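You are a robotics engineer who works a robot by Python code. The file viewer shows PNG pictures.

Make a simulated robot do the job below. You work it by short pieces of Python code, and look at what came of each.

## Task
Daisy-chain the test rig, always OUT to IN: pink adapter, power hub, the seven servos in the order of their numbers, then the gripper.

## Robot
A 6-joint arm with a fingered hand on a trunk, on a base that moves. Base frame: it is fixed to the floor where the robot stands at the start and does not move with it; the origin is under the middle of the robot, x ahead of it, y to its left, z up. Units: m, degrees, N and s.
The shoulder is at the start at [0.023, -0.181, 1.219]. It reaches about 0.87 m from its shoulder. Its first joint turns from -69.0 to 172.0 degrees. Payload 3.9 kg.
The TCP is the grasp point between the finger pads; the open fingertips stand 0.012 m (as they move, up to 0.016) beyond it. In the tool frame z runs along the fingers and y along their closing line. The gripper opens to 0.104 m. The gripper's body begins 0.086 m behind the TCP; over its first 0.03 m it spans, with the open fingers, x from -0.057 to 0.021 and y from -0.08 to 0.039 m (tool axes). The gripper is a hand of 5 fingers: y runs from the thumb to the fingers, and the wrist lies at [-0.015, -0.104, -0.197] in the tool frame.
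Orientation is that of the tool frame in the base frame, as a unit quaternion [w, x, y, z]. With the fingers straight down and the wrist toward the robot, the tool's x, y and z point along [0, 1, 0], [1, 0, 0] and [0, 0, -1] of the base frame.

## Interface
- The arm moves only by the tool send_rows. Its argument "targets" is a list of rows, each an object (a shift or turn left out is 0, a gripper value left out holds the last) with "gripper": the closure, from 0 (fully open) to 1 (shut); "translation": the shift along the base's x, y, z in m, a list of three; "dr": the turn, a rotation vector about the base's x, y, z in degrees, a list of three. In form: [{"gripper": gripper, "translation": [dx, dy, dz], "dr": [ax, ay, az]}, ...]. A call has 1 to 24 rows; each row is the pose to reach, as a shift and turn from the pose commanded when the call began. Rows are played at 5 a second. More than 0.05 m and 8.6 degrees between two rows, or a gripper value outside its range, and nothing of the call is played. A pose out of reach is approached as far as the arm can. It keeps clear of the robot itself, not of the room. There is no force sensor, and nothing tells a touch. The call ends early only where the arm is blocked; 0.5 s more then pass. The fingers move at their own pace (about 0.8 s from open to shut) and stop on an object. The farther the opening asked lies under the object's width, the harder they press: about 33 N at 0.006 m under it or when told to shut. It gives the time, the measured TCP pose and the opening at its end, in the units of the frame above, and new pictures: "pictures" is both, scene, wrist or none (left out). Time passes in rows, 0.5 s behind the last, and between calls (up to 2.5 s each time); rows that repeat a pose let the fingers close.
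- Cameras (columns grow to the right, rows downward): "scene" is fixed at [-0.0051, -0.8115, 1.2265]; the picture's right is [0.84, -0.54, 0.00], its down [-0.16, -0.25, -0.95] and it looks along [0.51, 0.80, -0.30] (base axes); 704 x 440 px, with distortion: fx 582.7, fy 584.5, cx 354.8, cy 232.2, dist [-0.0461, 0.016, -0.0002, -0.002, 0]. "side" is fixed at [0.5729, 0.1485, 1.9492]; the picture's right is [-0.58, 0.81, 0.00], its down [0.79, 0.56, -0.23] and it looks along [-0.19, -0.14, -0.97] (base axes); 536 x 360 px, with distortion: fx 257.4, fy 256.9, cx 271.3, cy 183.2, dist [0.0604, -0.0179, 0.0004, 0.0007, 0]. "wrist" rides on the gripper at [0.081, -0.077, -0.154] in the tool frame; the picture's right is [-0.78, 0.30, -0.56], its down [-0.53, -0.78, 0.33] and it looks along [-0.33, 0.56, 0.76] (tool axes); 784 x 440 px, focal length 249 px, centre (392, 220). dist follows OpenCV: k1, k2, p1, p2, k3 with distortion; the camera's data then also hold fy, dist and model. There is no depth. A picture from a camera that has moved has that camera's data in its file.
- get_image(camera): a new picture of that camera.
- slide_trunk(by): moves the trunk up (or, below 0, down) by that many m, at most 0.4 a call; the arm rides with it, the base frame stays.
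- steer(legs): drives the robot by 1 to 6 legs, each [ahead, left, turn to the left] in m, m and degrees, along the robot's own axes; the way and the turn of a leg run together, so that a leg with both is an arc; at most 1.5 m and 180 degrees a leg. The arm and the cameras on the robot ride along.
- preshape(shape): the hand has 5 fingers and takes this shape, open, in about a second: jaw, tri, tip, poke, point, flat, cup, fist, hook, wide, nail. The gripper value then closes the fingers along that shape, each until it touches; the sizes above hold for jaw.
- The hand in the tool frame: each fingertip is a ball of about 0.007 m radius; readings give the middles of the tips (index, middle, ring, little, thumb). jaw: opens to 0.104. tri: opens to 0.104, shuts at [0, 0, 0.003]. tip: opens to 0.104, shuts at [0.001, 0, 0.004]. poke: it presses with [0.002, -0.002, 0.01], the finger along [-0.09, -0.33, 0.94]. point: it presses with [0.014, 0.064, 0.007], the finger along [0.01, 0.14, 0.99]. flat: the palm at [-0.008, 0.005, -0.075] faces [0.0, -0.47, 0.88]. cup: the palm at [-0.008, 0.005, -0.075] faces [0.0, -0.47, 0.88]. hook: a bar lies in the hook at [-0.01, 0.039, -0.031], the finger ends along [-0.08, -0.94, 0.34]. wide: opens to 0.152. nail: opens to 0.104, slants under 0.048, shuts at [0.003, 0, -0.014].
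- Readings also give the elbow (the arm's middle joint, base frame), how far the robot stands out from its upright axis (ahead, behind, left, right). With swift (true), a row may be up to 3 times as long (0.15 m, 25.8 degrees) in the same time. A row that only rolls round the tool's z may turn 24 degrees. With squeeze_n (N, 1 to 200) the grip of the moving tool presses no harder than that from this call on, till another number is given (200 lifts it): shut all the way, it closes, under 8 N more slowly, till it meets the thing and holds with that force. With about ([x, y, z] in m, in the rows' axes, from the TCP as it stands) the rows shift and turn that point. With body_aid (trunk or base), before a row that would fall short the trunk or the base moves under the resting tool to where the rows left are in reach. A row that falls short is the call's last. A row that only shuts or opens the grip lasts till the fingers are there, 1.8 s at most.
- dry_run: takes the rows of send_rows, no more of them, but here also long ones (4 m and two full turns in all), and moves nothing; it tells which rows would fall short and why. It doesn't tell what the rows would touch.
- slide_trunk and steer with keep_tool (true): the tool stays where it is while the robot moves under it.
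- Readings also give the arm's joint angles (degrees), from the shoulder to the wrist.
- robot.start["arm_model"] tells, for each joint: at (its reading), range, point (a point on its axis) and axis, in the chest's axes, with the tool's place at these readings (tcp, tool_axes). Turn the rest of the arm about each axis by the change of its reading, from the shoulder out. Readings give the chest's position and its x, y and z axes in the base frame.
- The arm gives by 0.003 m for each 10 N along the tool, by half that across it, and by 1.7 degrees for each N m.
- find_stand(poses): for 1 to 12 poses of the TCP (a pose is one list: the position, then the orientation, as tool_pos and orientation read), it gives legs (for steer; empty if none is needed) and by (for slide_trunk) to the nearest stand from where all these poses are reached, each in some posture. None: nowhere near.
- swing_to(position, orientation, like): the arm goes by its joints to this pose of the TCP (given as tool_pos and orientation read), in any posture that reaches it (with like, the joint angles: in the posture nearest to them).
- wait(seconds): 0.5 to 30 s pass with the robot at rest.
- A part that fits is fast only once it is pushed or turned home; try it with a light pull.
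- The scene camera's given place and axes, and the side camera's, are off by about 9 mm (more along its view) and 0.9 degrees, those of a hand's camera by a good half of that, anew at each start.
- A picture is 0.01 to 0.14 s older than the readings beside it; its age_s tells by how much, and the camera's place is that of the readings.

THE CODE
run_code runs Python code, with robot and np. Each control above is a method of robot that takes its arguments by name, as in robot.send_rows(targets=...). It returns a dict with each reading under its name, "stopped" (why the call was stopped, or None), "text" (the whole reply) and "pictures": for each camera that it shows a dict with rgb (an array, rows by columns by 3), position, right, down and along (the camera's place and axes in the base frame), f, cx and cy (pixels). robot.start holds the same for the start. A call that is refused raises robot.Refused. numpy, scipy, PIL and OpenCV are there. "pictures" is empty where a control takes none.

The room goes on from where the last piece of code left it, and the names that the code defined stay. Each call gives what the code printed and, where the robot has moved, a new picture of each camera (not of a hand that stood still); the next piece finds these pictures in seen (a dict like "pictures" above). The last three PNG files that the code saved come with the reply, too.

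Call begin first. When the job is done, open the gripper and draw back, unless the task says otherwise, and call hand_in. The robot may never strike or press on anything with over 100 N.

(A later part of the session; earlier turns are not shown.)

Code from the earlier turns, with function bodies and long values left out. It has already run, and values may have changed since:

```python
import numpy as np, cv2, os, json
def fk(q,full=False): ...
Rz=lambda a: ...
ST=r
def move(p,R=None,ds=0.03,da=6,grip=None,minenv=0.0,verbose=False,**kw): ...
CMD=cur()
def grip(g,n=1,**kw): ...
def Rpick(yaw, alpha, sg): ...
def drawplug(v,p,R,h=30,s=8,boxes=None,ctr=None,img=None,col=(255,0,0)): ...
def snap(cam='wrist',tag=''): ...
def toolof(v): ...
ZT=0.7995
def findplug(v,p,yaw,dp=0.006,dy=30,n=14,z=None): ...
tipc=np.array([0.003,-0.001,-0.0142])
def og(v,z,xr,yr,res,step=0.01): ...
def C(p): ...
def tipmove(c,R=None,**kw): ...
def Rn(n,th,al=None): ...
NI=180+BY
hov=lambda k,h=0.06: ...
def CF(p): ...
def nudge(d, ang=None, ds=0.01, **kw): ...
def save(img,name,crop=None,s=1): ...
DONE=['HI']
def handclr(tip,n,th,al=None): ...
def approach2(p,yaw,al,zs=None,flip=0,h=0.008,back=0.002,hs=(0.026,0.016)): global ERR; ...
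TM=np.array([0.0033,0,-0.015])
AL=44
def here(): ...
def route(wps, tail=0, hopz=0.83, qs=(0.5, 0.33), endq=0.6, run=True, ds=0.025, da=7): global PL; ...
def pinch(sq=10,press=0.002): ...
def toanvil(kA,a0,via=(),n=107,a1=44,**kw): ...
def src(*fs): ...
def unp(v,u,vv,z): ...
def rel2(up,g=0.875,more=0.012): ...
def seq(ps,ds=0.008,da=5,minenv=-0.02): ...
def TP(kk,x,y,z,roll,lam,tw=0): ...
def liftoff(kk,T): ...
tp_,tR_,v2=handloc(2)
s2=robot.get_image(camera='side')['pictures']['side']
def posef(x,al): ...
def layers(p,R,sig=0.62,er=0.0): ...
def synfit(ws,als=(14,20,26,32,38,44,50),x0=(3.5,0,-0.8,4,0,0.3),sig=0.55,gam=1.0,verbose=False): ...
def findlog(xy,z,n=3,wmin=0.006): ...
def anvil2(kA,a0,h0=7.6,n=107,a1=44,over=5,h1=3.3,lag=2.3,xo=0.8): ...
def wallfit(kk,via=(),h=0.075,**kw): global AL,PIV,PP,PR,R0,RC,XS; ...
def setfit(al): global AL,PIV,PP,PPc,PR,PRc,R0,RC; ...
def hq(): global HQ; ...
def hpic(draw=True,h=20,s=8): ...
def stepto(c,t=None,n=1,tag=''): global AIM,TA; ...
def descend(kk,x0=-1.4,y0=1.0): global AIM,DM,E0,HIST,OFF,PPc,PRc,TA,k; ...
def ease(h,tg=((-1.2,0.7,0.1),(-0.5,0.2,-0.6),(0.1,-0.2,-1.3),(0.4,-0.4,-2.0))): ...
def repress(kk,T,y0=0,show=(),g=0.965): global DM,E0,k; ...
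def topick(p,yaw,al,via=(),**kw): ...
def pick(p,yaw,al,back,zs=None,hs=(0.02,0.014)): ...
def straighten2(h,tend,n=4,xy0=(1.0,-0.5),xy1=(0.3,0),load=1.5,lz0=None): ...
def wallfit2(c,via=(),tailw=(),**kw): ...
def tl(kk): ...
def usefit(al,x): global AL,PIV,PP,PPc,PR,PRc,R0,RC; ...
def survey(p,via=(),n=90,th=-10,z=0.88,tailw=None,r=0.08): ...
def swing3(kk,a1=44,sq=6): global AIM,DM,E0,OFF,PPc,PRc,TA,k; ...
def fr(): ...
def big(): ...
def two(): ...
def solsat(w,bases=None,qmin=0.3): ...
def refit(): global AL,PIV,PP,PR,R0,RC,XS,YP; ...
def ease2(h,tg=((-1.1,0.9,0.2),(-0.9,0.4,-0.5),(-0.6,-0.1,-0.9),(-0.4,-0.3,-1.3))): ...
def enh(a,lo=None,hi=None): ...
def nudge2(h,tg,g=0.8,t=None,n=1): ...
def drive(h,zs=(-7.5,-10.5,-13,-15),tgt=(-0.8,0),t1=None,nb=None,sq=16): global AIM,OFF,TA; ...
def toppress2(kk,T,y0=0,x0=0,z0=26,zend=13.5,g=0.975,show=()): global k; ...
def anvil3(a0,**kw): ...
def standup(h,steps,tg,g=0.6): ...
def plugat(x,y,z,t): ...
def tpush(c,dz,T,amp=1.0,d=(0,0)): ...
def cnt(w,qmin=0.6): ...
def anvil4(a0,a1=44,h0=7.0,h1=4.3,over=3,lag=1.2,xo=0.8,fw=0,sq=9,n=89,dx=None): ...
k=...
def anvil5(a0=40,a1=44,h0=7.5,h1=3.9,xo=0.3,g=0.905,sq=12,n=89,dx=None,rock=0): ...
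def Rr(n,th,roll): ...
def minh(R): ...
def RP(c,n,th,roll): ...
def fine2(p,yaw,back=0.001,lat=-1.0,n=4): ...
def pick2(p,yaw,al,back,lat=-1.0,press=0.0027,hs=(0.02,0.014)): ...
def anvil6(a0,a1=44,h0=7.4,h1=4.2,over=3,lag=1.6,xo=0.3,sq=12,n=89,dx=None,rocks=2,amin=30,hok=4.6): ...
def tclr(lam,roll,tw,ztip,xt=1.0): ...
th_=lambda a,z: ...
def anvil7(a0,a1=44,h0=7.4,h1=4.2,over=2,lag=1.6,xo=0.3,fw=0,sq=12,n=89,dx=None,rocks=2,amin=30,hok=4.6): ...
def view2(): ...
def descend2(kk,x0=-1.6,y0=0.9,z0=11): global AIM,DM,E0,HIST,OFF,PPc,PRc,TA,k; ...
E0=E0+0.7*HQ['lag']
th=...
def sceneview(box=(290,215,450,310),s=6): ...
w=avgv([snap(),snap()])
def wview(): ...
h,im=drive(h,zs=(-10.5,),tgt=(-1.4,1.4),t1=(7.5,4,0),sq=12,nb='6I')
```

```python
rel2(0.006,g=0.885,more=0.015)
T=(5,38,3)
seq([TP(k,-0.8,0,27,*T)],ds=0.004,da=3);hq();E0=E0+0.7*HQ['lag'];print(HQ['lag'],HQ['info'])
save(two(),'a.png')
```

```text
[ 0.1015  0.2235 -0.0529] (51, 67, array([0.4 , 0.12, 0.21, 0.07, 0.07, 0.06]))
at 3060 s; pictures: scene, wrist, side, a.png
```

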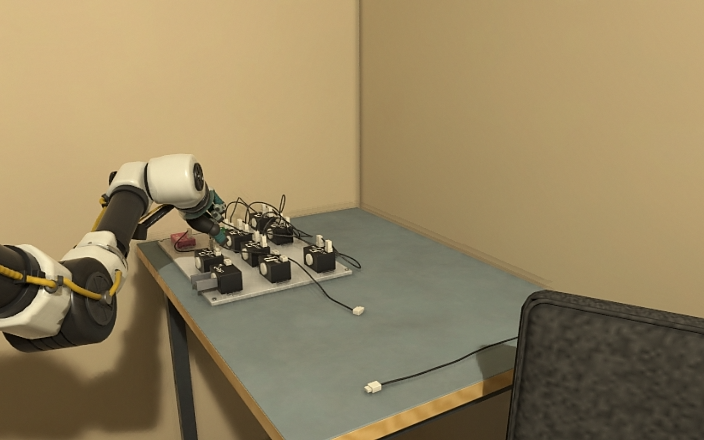

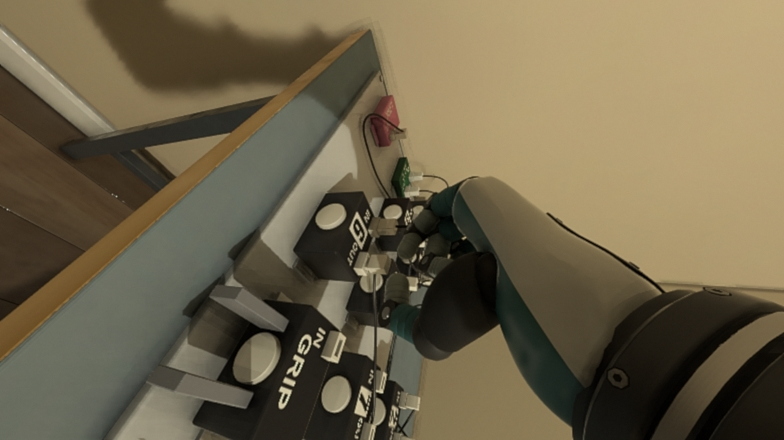

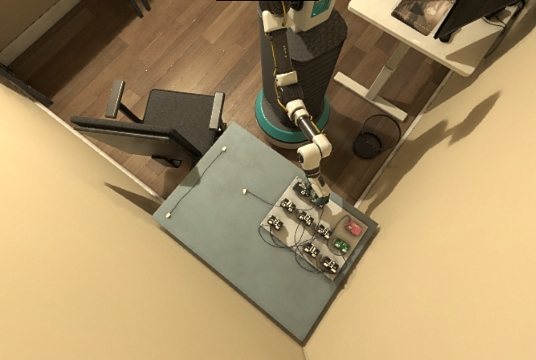

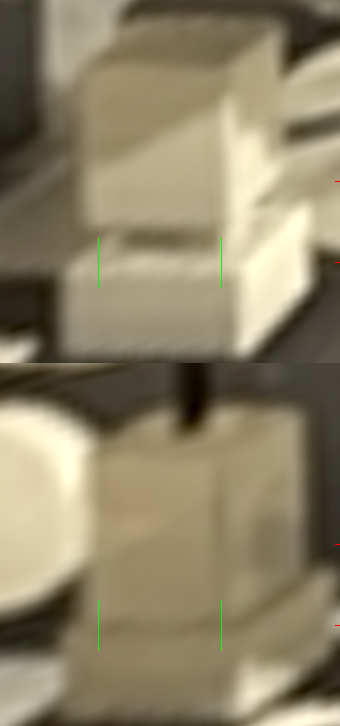

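```python
grip(0.975,3,squeeze_n=20)
c=np.array([-1.2,0.3,26.5]);ims=[]
for dz in (-5,-3,-2.5):
    c,a=tpush(c,dz,T,0.8);ims.append(a[:,40:380])
save(np.hstack(ims),'a.png')
```

```text
lag [ 0.7 -0.6  2.6] hand [-2.52 -0.42 10.36] (53, 68) [0.38 0.13 0.2 ] 0.0032
  tips [[0.0, 9.2, 23.4], [1.0, -9.2, 24.2]]
 lag [ 0.6 -0.2  3.9] hand [-2.56 -0.07  8.69] (50, 65) [0.35 0.12 0.2 ] 0.0033
  tips [[-0.0, 9.5, 21.7], [-0.4, -9.3, 22.1]]
 lag [-0.4  1.3  3.2] hand [-3.59  1.46  5.46] (45, 59) [0.38 0.11 0.21] 0.0021
  tips [[-2.6, 9.4, 19.0], [-2.2, -4.7, 21.5]]
at 3069 s; pictures: scene, wrist, side, a.png
```

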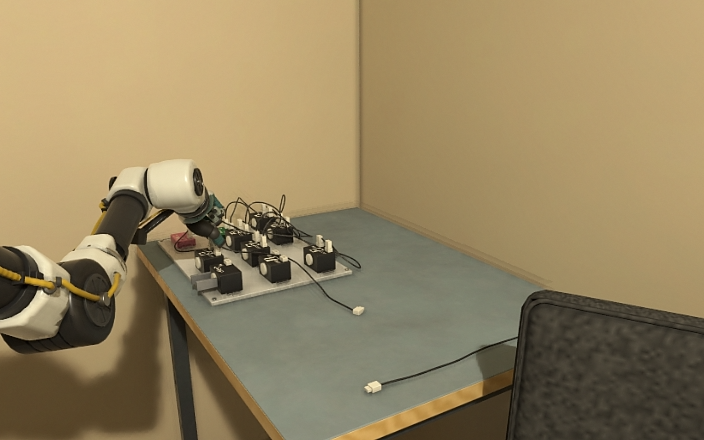

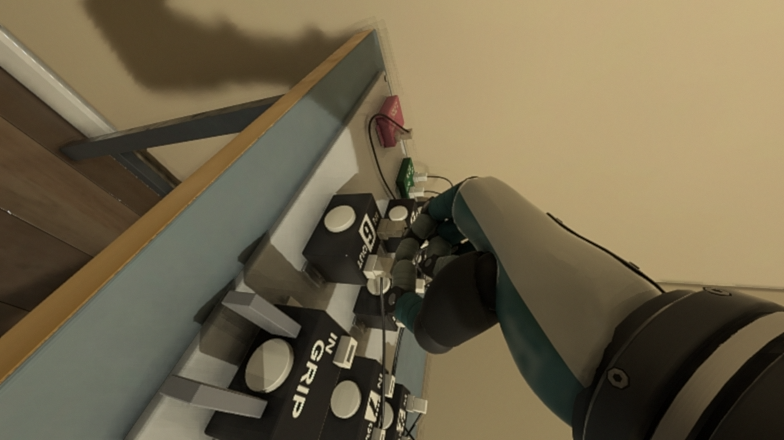

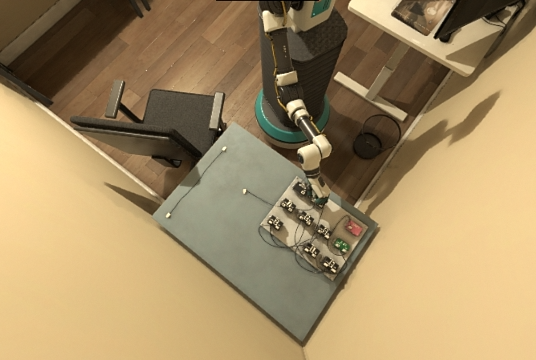

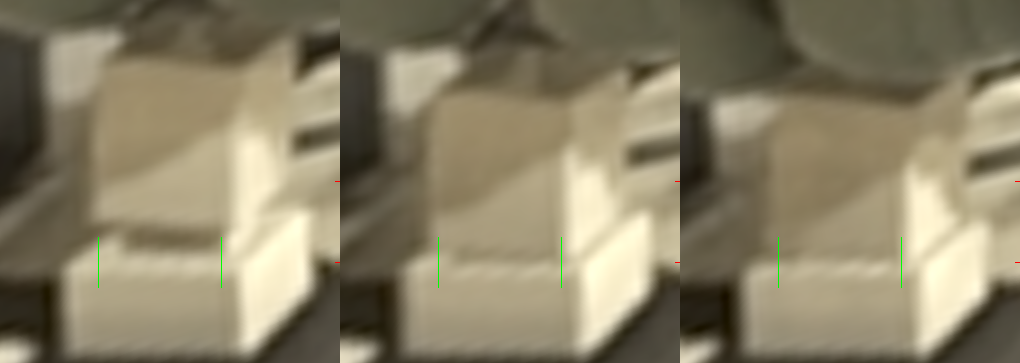

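```python
liftoff(k,T);hq();save(two(),'a.png');print(DONE);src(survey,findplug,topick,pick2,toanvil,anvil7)
```

```text
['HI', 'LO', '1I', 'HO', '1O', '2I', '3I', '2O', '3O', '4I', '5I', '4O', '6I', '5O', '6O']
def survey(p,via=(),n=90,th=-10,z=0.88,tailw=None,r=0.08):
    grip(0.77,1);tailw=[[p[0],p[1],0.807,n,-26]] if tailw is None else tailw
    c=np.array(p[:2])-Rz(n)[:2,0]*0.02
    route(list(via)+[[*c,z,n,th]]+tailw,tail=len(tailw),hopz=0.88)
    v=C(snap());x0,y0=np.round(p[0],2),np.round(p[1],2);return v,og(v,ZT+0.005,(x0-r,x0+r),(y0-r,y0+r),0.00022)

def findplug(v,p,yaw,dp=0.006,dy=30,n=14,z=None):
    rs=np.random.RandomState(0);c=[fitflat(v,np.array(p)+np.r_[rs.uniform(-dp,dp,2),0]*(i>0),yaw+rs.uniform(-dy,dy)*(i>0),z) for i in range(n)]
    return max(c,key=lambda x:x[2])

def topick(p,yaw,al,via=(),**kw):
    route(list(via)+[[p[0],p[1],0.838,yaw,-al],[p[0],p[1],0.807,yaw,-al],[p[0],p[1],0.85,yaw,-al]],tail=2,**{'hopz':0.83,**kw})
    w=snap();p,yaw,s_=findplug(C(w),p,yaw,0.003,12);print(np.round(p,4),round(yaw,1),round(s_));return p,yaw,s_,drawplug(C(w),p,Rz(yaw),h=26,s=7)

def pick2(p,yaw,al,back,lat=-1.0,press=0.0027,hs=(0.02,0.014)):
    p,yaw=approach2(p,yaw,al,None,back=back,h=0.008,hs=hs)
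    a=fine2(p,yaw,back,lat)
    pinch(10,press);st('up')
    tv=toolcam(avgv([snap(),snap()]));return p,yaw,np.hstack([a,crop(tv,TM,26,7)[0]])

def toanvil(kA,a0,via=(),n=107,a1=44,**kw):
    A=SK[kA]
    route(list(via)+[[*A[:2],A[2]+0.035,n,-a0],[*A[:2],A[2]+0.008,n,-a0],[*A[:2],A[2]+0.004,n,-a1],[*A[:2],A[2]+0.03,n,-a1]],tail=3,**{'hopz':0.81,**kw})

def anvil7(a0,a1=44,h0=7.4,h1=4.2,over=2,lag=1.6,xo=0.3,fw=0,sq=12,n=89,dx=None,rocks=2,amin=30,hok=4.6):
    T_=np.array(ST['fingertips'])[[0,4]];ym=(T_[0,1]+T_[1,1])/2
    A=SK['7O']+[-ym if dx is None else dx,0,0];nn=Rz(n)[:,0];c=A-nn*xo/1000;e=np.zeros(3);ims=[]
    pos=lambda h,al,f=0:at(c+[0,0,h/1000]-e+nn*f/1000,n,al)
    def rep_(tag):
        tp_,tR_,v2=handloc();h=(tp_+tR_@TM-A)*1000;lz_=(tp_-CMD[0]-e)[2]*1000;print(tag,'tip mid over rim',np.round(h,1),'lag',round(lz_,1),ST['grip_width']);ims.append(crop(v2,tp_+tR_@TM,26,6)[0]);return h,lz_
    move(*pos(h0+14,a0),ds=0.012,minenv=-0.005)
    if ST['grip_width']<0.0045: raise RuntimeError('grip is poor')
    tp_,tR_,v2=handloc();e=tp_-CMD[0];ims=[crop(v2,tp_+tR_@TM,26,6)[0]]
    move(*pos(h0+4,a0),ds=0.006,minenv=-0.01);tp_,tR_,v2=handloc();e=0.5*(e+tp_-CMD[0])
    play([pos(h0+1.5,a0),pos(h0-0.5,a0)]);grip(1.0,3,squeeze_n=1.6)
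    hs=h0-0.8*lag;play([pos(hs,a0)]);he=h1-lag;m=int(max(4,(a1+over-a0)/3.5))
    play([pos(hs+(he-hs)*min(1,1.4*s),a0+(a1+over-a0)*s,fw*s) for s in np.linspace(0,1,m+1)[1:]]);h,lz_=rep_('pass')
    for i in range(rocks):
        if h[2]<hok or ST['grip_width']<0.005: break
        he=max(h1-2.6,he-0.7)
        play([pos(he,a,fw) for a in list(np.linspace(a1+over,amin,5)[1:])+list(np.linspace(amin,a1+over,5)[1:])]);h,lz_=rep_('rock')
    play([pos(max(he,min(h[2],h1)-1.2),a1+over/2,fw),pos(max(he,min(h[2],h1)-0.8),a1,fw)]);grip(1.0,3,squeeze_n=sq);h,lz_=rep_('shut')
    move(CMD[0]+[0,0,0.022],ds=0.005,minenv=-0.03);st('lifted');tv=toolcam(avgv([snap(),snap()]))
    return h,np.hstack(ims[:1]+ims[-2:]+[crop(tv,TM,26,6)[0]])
at 3072 s; pictures: scene, wrist, side, a.png
```

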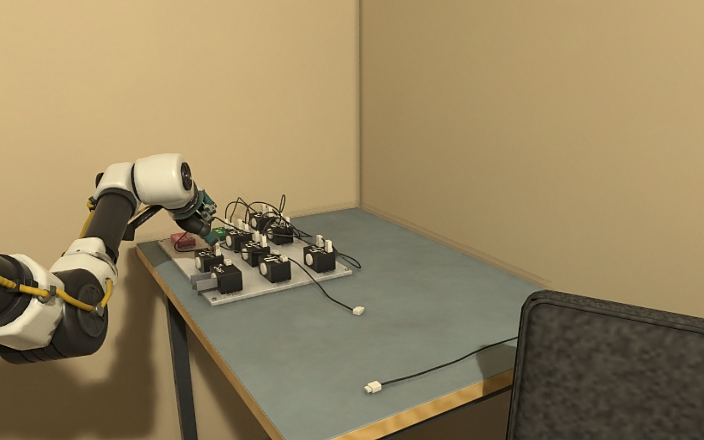

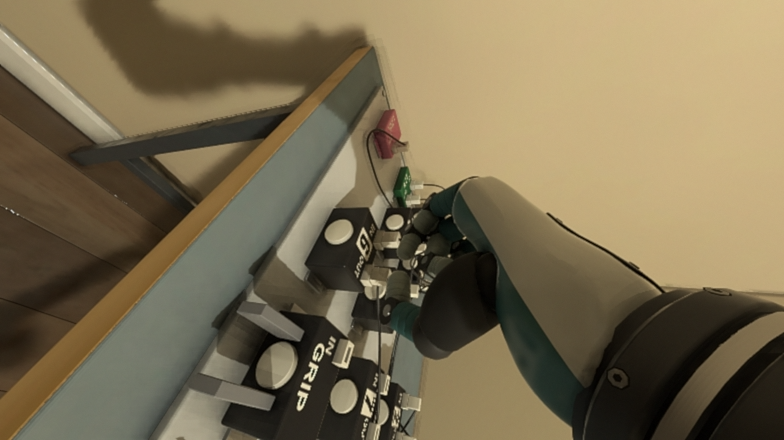

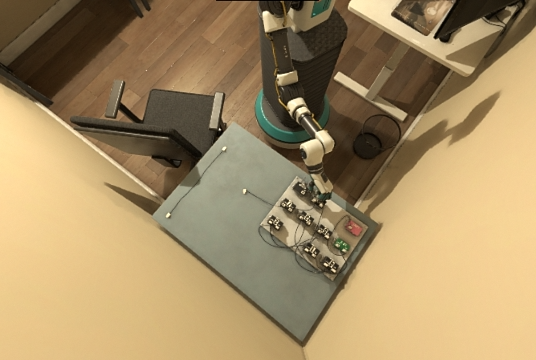

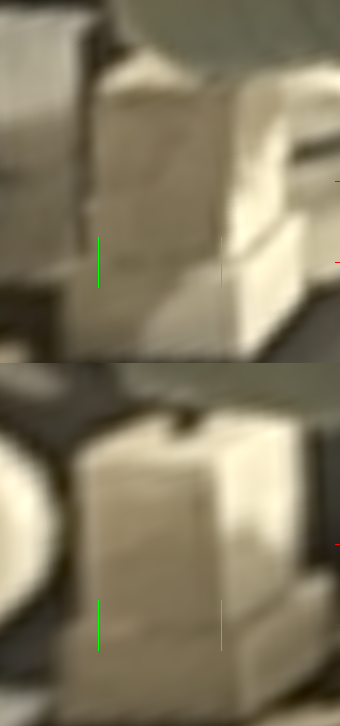

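```python
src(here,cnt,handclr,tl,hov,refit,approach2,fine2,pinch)
s_=CF(seen['scene']);print(unp(s_,358,310,ZT+0.004));print(here())
im=seen['scene']['rgb'];save(cv2.resize(im[230:340,190:400],None,fx=5,fy=5,interpolation=cv2.INTER_CUBIC),'a.png')
save(og(s_,ZT+0.004,(0.38,0.54),(-0.15,0.01),0.0003),'b.png')
```

```text
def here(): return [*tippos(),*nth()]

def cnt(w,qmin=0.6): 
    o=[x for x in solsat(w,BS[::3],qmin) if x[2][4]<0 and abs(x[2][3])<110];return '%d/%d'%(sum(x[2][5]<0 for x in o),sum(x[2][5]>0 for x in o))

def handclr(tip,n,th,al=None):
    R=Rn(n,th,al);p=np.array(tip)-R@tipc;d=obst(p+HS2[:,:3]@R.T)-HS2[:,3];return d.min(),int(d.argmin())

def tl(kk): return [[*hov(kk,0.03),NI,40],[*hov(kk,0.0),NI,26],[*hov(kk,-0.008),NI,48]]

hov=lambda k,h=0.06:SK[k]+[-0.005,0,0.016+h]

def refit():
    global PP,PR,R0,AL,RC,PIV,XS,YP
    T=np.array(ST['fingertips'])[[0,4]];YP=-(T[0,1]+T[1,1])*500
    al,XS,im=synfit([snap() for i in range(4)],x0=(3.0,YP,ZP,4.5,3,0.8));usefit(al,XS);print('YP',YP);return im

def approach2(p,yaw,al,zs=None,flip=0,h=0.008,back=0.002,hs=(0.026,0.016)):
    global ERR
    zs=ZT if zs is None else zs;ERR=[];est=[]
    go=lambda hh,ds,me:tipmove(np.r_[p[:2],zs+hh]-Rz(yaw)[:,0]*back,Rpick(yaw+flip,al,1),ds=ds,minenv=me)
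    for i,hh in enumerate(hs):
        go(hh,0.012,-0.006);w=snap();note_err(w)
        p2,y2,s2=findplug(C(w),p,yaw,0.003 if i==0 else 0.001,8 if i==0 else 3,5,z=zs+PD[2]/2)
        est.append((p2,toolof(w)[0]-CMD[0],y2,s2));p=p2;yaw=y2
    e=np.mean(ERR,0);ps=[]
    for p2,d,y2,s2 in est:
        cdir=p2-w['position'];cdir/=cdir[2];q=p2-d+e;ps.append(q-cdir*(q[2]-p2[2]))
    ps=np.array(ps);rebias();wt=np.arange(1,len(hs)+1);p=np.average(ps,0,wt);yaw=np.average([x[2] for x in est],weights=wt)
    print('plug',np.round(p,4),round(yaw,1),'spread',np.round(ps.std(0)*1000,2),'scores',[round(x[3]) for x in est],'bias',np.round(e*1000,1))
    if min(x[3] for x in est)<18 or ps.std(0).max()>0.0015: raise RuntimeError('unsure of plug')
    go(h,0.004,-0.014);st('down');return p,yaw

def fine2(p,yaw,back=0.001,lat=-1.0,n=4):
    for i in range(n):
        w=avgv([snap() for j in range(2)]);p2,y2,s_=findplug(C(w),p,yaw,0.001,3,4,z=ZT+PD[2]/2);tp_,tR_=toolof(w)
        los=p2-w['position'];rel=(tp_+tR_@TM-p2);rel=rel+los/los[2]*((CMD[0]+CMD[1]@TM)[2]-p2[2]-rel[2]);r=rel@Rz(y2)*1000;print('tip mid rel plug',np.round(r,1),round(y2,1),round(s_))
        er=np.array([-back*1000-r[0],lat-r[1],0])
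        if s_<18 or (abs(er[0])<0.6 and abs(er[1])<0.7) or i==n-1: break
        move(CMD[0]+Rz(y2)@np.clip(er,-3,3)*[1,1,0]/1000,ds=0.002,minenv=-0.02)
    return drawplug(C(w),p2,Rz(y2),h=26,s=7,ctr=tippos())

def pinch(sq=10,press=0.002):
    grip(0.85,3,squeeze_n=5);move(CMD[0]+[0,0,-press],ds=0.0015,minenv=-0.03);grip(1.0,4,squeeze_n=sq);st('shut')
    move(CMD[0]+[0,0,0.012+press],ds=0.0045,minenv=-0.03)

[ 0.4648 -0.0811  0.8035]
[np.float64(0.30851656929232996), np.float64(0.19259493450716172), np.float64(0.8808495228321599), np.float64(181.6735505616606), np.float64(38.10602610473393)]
at 3072 s; pictures: a.png, b.png
```

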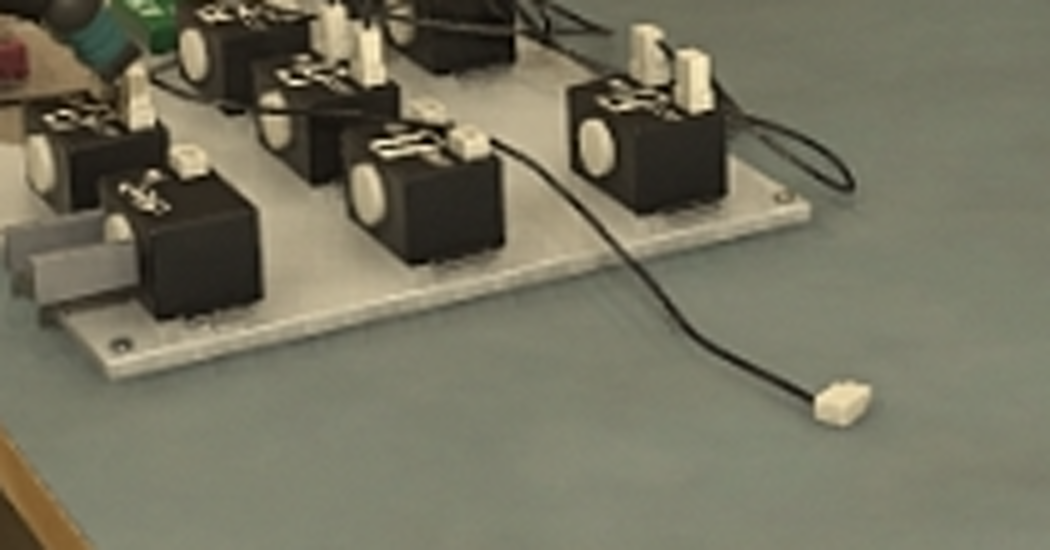

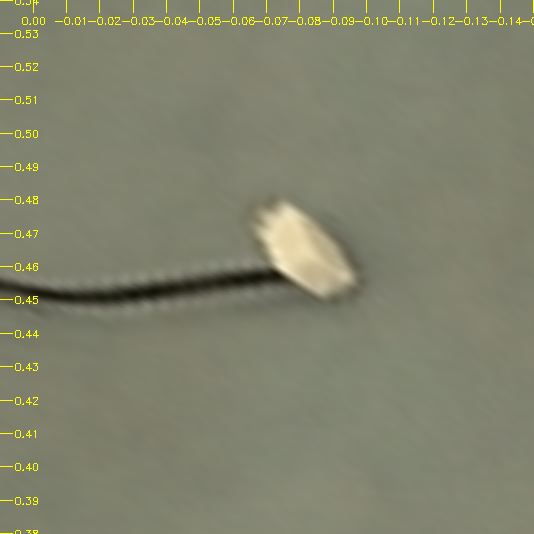

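```python
p=np.array([0.464,-0.080,ZT+0.0035])
for n in (0,15,30,45,60):
    print(n,[(al,cnt([p[0],p[1],0.807,n,-al]),round(handclr([p[0],p[1],0.807],n,-al)[0],3)) for al in (10,18,26)])
import inspect
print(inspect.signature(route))
print(ST['base'] if 'base' in ST else [k_ for k_ in ST.keys()])
```

```text
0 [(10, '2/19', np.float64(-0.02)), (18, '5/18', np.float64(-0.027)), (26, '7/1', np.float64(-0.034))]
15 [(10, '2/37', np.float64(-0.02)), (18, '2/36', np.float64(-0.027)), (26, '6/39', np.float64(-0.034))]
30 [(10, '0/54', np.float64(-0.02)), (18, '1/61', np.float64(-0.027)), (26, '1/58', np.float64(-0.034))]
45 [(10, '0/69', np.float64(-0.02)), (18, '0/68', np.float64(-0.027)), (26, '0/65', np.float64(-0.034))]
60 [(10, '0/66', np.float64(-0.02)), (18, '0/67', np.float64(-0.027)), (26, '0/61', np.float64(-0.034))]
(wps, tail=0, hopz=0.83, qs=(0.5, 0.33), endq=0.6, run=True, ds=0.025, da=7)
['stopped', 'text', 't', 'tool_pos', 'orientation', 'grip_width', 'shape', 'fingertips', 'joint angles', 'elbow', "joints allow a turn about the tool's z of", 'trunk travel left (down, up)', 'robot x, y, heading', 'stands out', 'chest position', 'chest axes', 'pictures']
at 3072 s; pictures: none, as the robot has not moved
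```

```python
move(CMD[0]+[-0.01,0,0.04],ds=0.015)
v,im=survey(p,via=[[0.30,0.15,0.96,NI,35],[0.40,-0.03,0.93,90,0]],n=28,th=-12,z=0.865,tailw=[[p[0],p[1],0.807,25,-22]])
p1,y1,s1=findplug(v,p,25,0.005,30,24);print(p1,y1,s1)
save(im,'a.png');save(drawplug(v,p1,Rz(y1),h=26,s=7),'b.png')
```

```text
same stand, u 1.1
planned in 0 s
[ 0.4636 -0.0852  0.8033] 25.141180005133723 41.835488979882626
at 3082 s; pictures: scene, wrist, side, a.png, b.png
```

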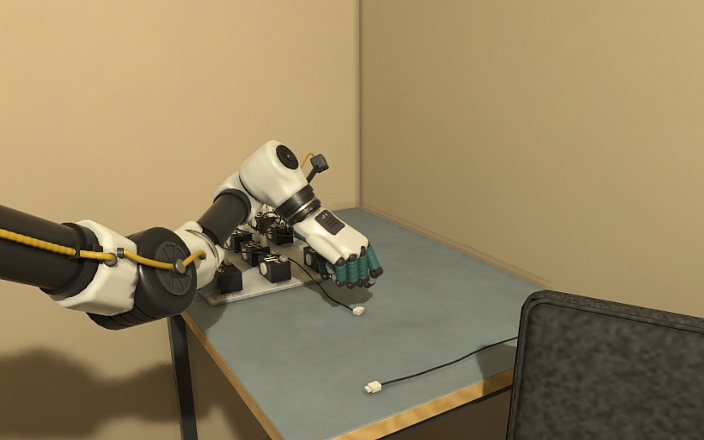

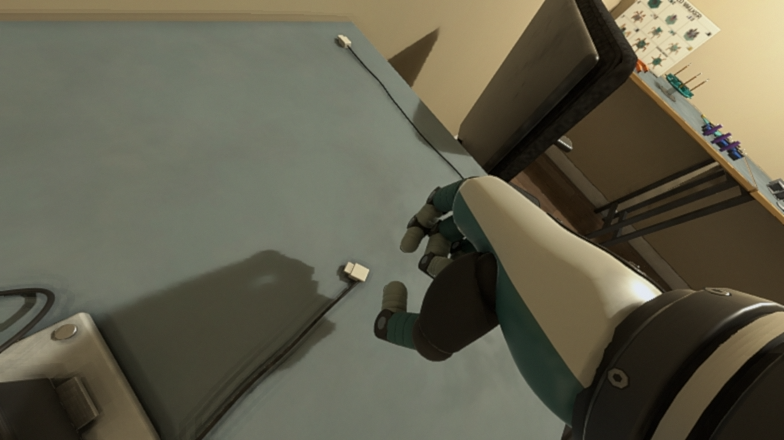

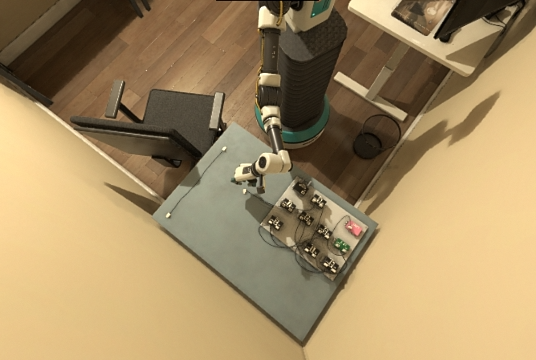

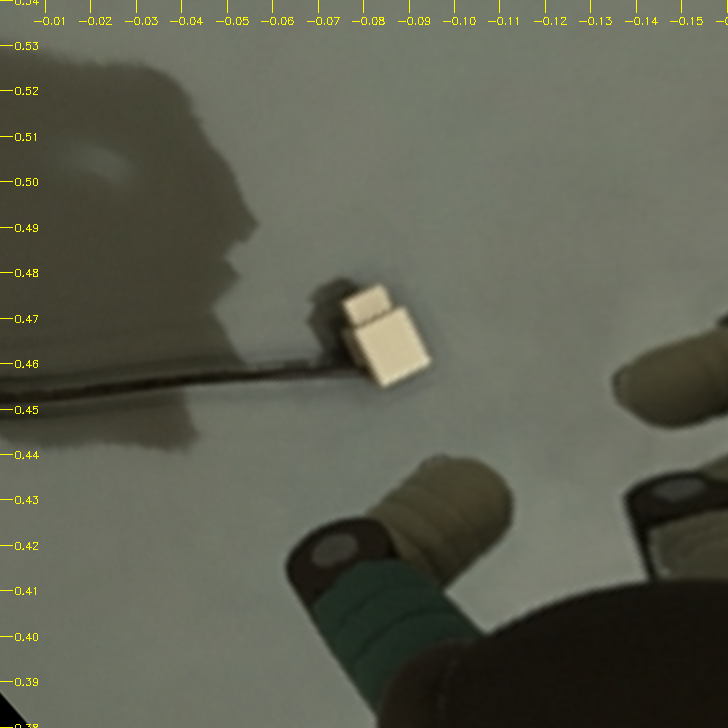

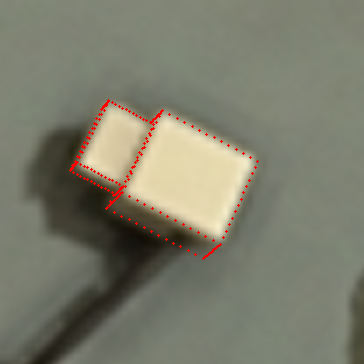

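```python
p=p1.copy()
for n in (-30,-20,-10,-5,0,5):
    print(n,[(al,cnt([p[0],p[1],0.807,n,-al],0.5)) for al in (10,14,18,22,26)])
print(ST['joint angles'],ST['robot x, y, heading'],np.round(np.array(ST['fingertips'])*1000,1))
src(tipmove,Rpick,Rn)
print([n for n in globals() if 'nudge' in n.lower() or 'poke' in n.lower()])
```

```text
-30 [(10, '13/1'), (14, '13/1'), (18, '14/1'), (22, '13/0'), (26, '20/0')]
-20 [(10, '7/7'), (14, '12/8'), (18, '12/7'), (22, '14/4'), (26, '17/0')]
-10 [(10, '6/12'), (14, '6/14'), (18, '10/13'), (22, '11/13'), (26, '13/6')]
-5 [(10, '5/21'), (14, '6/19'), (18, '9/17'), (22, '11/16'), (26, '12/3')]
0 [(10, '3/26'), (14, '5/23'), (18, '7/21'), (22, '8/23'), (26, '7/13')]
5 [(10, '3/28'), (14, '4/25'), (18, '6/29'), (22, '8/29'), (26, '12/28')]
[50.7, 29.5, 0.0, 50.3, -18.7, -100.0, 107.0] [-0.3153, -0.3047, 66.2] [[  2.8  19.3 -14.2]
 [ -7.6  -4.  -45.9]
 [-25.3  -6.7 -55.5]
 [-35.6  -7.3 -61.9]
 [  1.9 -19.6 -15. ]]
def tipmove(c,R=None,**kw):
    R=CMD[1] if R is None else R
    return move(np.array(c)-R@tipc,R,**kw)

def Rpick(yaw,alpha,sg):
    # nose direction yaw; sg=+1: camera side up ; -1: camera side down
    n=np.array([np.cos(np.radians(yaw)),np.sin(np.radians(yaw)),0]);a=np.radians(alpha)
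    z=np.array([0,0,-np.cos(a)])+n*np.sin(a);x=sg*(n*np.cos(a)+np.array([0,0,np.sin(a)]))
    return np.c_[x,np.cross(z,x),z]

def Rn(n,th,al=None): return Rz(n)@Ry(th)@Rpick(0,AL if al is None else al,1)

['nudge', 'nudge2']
at 3082 s; pictures: none, as the robot has not moved
```

```python
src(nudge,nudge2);print(tipc,TM,here(),AL)
```

```text
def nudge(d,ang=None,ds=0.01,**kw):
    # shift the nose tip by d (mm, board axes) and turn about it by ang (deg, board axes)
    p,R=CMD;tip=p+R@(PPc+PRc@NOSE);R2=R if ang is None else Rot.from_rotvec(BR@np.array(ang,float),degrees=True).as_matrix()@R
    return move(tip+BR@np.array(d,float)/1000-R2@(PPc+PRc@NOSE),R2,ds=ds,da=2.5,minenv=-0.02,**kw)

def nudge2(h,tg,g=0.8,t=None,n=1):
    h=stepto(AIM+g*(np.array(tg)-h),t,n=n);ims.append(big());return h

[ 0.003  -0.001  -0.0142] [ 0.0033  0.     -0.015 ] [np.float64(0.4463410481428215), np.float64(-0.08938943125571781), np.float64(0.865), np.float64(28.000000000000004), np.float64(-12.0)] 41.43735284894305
at 3082 s; pictures: none, as the robot has not moved
```

```python
def thumbto(q,R,ds=0.006,me=-0.02):
    th=np.array(ST['fingertips'])[4];return move(np.array(q)-R@th,R,ds=ds,minenv=me)
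yaw=y1;R=Rpick(12,18,1)
q0=p+Rz(yaw)@[0.0115,0.016,0]
route([[*(q0[:2]-Rz(12)[:2,1]*0.019),0.84,12,-18],[p[0],p[1],0.807,-8,-20]],tail=1,hopz=0.83)
thumbto([*q0[:2],ZT+0.018],R,0.008)
w=snap();p2,y2,s2=findplug(C(w),p,yaw,0.002,8,6);tp_,tR_=toolof(w);th=tp_+tR_@np.array(ST['fingertips'])[4]
print(p2,y2,s2,'thumb rel',np.round((th-p2)@Rz(y2)*1000,1),'err',np.round((tp_-CMD[0])*1000,1))
save(drawplug(C(w),p2,Rz(y2),h=40,s=6),'a.png')
```

```text
Traceback (most recent call last):
  File "code565", line 5, in <module>
    route([[*(q0[:2]-Rz(12)[:2,1]*0.019),0.84,12,-18],[p[0],p[1],0.807,-8,-20]],tail=1,hopz=0.83)
    ~~~~~^^^^^^^^^^^^^^^^^^^^^^^^^^^^^^^^^^^^^^^^^^^^^^^^^^^^^^^^^^^^^^^^^^^^^^^^^^^^^^^^^^^^^^^^
  File "code53", line 54, in plan
    CH=[c for b in bases for c in chains_for(b,Ps,Rs,qmin=qmin)]
                                  ~~~~~~~~~~^^^^^^^^^^^^^^^^^^^
  File "code53", line 26, in chains_for
    I,Q=ikfull((Ps-cp)@cR,cR.T@Rs,2,refine=False)
        ~~~~~~^^^^^^^^^^^^^^^^^^^^^^^^^^^^^^^^^^^
  File "code22", line 33, in ikfull
    Q=np.c_[L(q1),L(q2),L(q3),np.degrees(G4[j])+q0[3]+5*s,np.full(len(i),q0[4]),np.full(len(i),q0[5])]
                                                ~~^^^
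IndexError: index 3 is out of bounds for axis 0 with size 3
at 3082 s; pictures: none, as the robot has not moved
```

```python
am=robot.start['arm_model']
import types
q0=np.array([am['at'][i] for i in (0,1,3,4,5,6)],float)
qq_=np.array([ST['joint angles'][i] for i in (0,1,3,4,5,6)]);pp_,RR_=fk(qq_)
cR_=np.array(ST['chest axes']);cp_=np.array(ST['chest position'])
print(cp_+cR_.T@pp_,cp_+cR_@pp_,ST['tool_pos'])
import dis
def gl(code):
    s={i.argval for i in dis.get_instructions(code) if i.opname=='LOAD_GLOBAL'}
    for c_ in code.co_consts:
        if isinstance(c_,types.CodeType): s|=gl(c_)
    return s
used=set()
for n_,f_ in list(globals().items()):
    if isinstance(f_,types.FunctionType) and f_.__globals__ is globals(): used|=gl(f_.__code__)
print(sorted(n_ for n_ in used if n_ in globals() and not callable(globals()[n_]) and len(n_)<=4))
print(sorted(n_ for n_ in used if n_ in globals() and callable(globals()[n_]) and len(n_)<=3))
```

```text
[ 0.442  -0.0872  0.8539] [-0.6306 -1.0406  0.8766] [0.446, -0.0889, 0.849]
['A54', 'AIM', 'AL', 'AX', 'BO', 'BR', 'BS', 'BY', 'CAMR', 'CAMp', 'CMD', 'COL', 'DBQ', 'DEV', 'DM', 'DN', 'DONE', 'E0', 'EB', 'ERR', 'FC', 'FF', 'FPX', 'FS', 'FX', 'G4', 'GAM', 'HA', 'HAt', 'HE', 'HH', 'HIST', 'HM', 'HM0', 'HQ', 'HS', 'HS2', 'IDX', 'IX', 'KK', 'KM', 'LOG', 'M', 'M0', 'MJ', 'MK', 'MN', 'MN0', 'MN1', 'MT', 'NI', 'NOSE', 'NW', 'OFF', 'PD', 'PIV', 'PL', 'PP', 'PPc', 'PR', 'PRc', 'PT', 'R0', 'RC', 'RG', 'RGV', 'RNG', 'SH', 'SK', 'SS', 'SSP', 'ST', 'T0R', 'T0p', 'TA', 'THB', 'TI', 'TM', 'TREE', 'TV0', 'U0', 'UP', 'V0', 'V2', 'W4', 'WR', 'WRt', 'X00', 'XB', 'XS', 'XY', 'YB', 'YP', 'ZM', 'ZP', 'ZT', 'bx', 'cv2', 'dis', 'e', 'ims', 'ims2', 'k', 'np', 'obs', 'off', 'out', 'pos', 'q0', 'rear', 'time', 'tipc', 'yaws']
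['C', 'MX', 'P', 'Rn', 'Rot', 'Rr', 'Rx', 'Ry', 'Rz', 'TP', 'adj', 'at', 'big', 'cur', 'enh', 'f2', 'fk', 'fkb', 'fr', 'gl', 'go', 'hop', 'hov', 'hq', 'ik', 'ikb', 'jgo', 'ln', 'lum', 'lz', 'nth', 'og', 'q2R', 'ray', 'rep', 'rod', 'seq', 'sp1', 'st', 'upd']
at 3082 s; pictures: none, as the robot has not moved
```

```python
yaw=y1;Rq=Rpick(12,18,1)
qa=p+Rz(yaw)@[0.0115,0.016,0]
route([[*(qa[:2]-Rz(12)[:2,1]*0.019),0.84,12,-18],[p[0],p[1],0.807,-8,-20]],tail=1,hopz=0.83)
thumbto([*qa[:2],ZT+0.018],Rq,0.008)
w=snap();p2,y2,s2=findplug(C(w),p,yaw,0.002,8,6);tp_,tR_=toolof(w);th=tp_+tR_@np.array(ST['fingertips'])[4]
print(p2,y2,s2,'thumb rel',np.round((th-p2)@Rz(y2)*1000,1),'err',np.round((tp_-CMD[0])*1000,1))
save(drawplug(C(w),p2,Rz(y2),h=40,s=6),'a.png')
```

```text
base [-0.32 -0.3  66.2   1.17] poses 0 0 u 1.16 [ 51.  30.  49. -18. -99. 107.] [ 51.  30.  49. -18. -99. 107.]
base [-0.14 -0.22 58.85  1.33] poses 0 5 u 0.8 [ 15.  11.  76. -27. -99. 119.] [ 35.   9.  33. -25. -94. 161.]
planned in 5 s
hop to [-0.142 -0.224 58.9    1.33 ] want [-0.14  -0.222 58.854  1.33 ] u 0.71 tool moved [-3.7  1.5  0. ] q [ 16.  11.  76. -27. -99. 118.]
[ 0.4632 -0.0857  0.8033] 26.02619822854586 44.68272100067911 thumb rel [14.9 15.9 11.6] err [ 2.5  1.  -2.5]
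at 3095 s; pictures: scene, wrist, side, a.png
```

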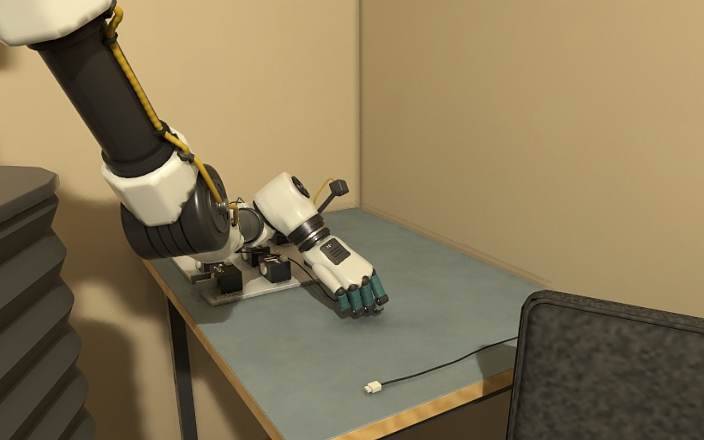

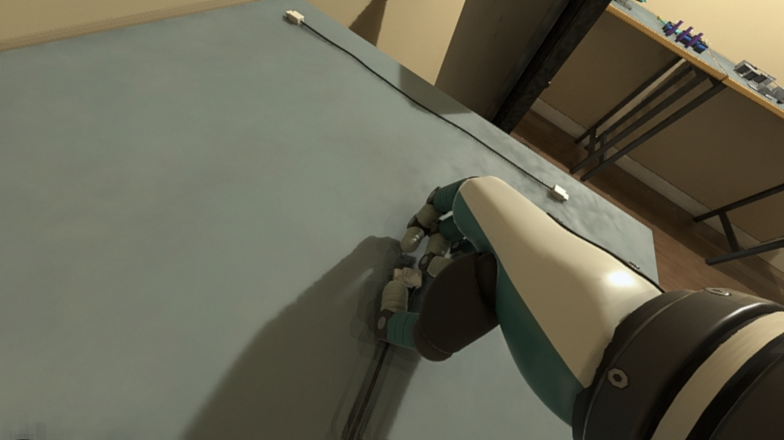

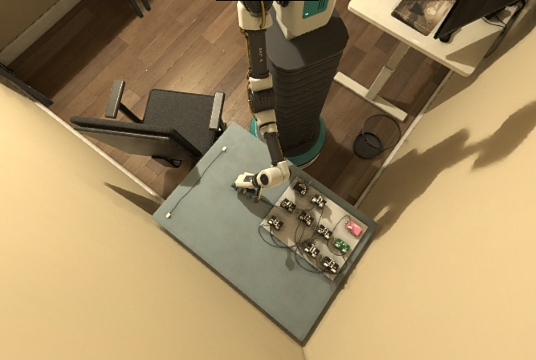

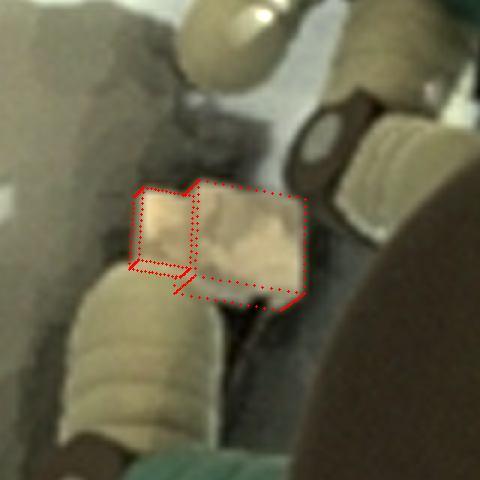

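```python
move(CMD[0]+Rz(y2)@np.array([-3.4,-0.5,-6.7])/1000,ds=0.003,minenv=-0.03)
ims_=[]
for dd in (7,3,3):
    move(CMD[0]-Rz(14)[:,1]*dd/1000,ds=0.002,minenv=-0.03)
    w=snap();p2,y2,s2=findplug(C(w),p2,y2-6,0.003,14,12);tp_,tR_=toolof(w);th=tp_+tR_@np.array(ST['fingertips'])[4]
    print(np.round(p2,4),round(y2,1),round(s2),'thumb rel',np.round((th-p2)@Rz(y2)*1000,1))
    ims_.append(drawplug(C(w),p2,Rz(y2),h=34,s=6))
save(np.hstack(ims_),'a.png')
```

```text
[ 0.4639 -0.0889  0.8033] 16.7 49 thumb rel [10.2 13.3  5.9]
[ 0.4627 -0.091   0.8033] 9.1 51 thumb rel [ 9.2 13.7  6.4]
[ 0.4628 -0.092   0.8033] -0.6 46 thumb rel [ 7.4 13.7  5.9]
at 3099 s; pictures: scene, wrist, side, a.png
```

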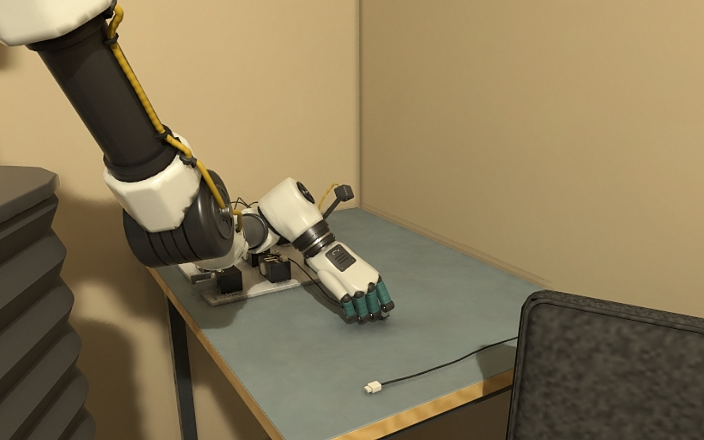

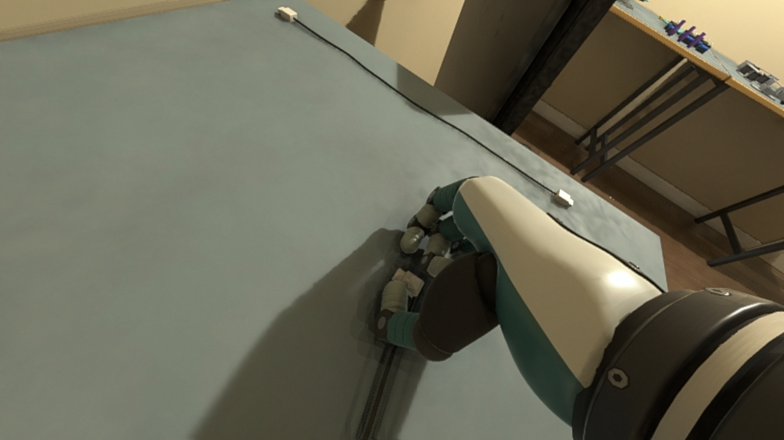

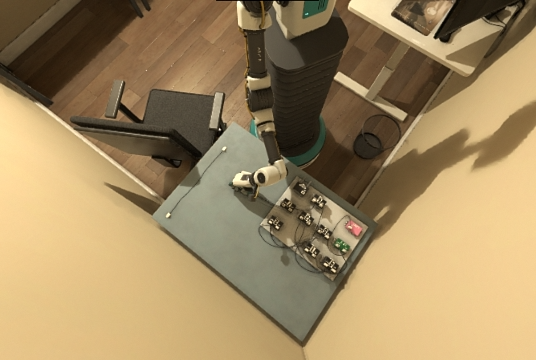

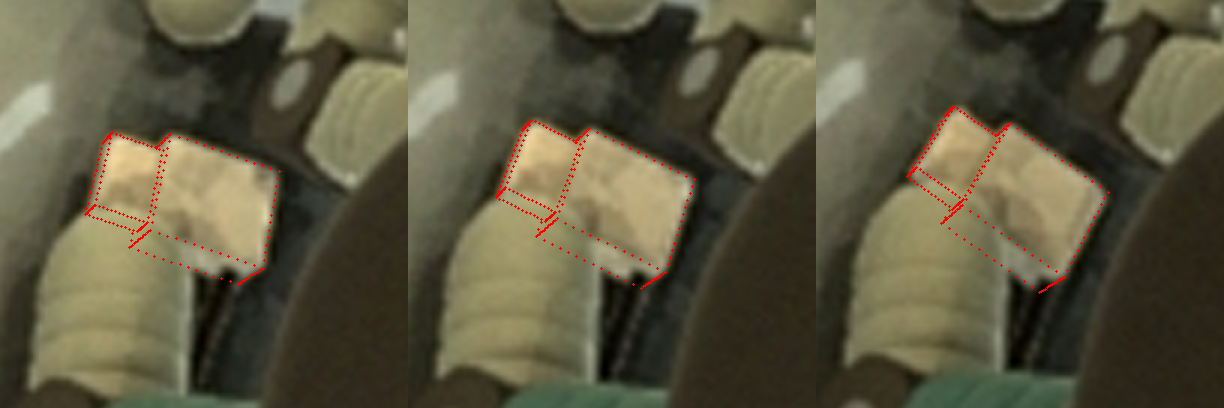

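```python
move(CMD[0]+Rz(-5)@np.array([1.0,-3.0,0])/1000,ds=0.002,minenv=-0.03)
move(CMD[0]+Rz(-5)@np.array([0.5,3.0,0])/1000,ds=0.002,minenv=-0.03)
move(CMD[0]+[0,0,0.02],ds=0.005,minenv=-0.03)
w=snap();p2,y2,s2=findplug(C(w),p2,y2-8,0.003,14,12);print(np.round(p2,4),round(y2,1),round(s2))
save(drawplug(C(w),p2,Rz(y2),h=45,s=6),'a.png');save(og(C(w),ZT+0.004,(0.41,0.51),(-0.13,-0.01),0.0002),'b.png')
```

```text
[ 0.4628 -0.0924  0.8033] -16.2 11
at 3101 s; pictures: scene, wrist, side, a.png, b.png
```

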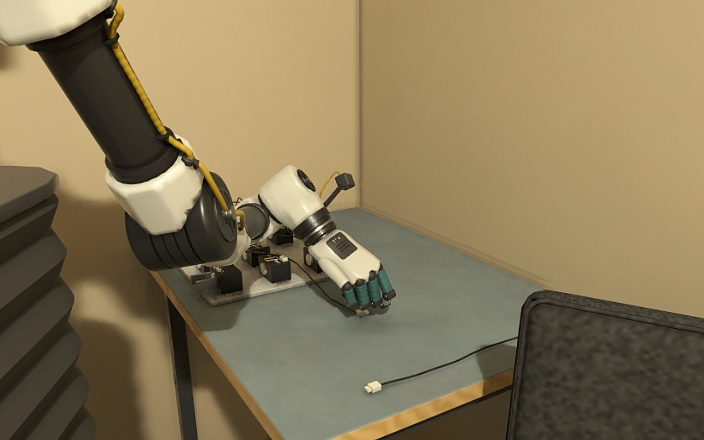

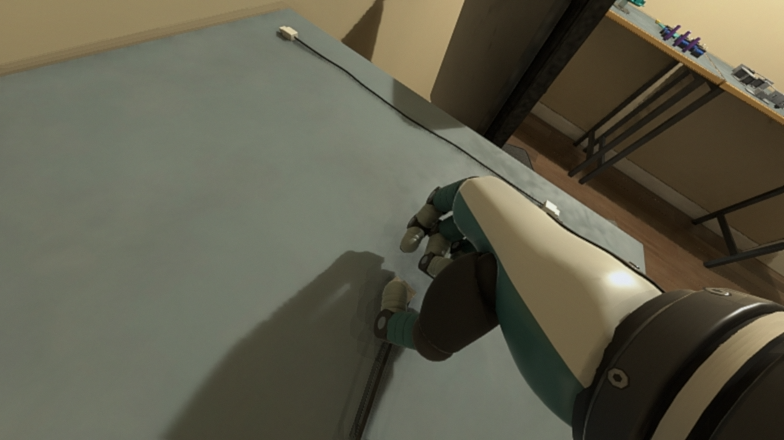

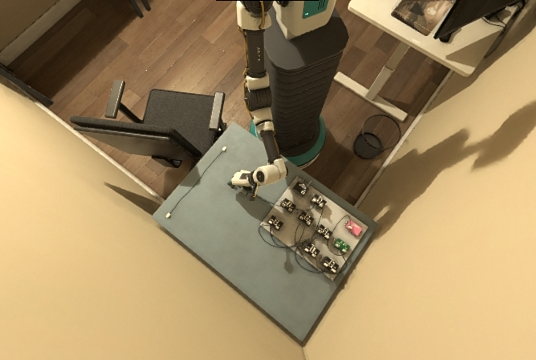

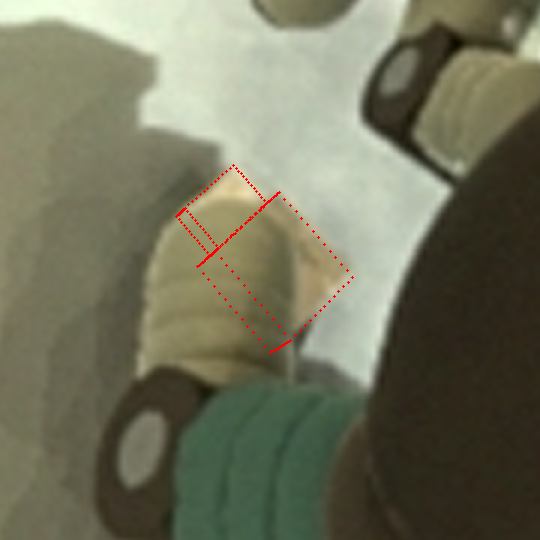

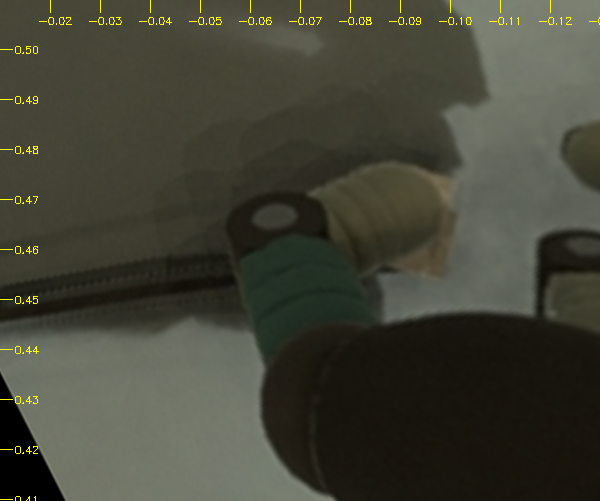

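```python
al=20
p,yaw,s_,im=topick(np.array([0.4628,-0.0928,0.8033]),-8,al)
save(im,'a.png')
```

```text
same stand, u 0.83
planned in 0 s
[ 0.4629 -0.0933  0.8033] -14.9 25
at 3102 s; pictures: scene, wrist, side, a.png
```

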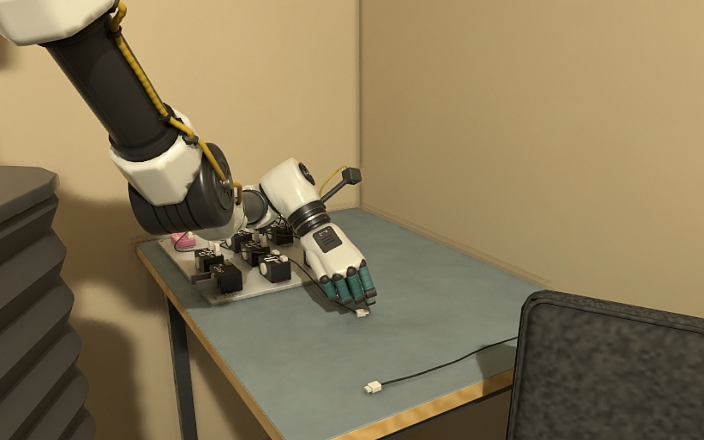

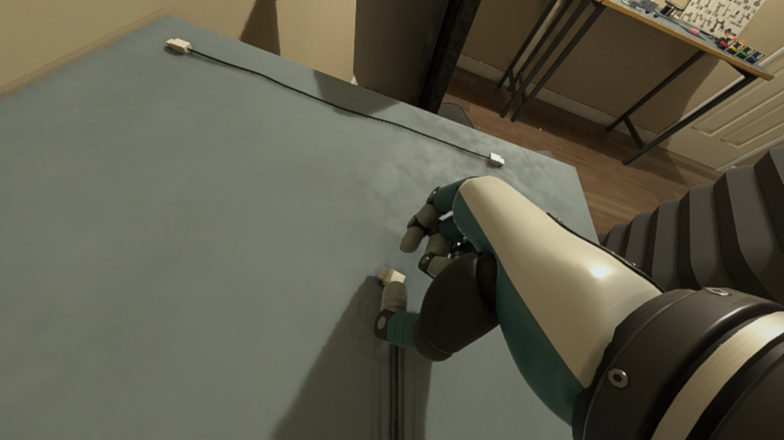

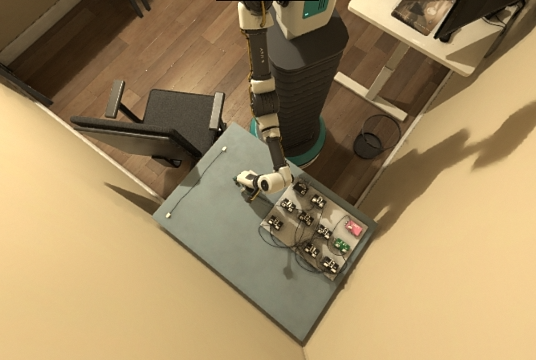

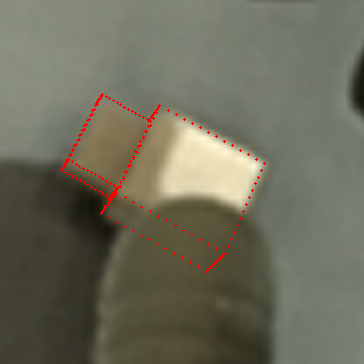

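```python
p,yaw,s_,im=topick(p,-13,al)
print(here())
p,yaw,im=pick2(p,yaw,al,0.001,press=0.0023)
save(im,'a.png')
```

```text
base [-0.14 -0.22 58.9   1.33] poses 0 4 u 0.53 [  31.   11.   45.  -24. -101.  156.] [  33.   11.   44.  -22. -104.  160.]
planned in 3 s
[ 0.4623 -0.0939  0.8033] -14.2 25
[np.float64(0.4628717645466479), np.float64(-0.09325514135715356), np.float64(0.838), np.float64(-13.000000000000002), np.float64(-19.99999999999999)]
plug [ 0.4614 -0.0937  0.8033] -14.4 spread [0.18 0.05 0.  ] scores [44, 59] bias [ 2.7  0.7 -1.3]
down dp [-1.1  0.3  1.2] w 0.0239 [0.0028, 0.0193, -0.0142] [0.0032, -0.0199, -0.0147]
tip mid rel plug [-1.2 -0.6  5.1] -14.3 52
shut dp [-0.6  0.7  1.9] w 0.0083 [0.0048, 0.0099, -0.0138] [0.0027, -0.0135, -0.0157]
up dp [-0.5  0.4  0.3] w 0.0073 [0.0048, 0.0099, -0.0138] [0.0015, -0.0131, -0.0154]
at 3110 s; pictures: scene, wrist, side, a.png
```

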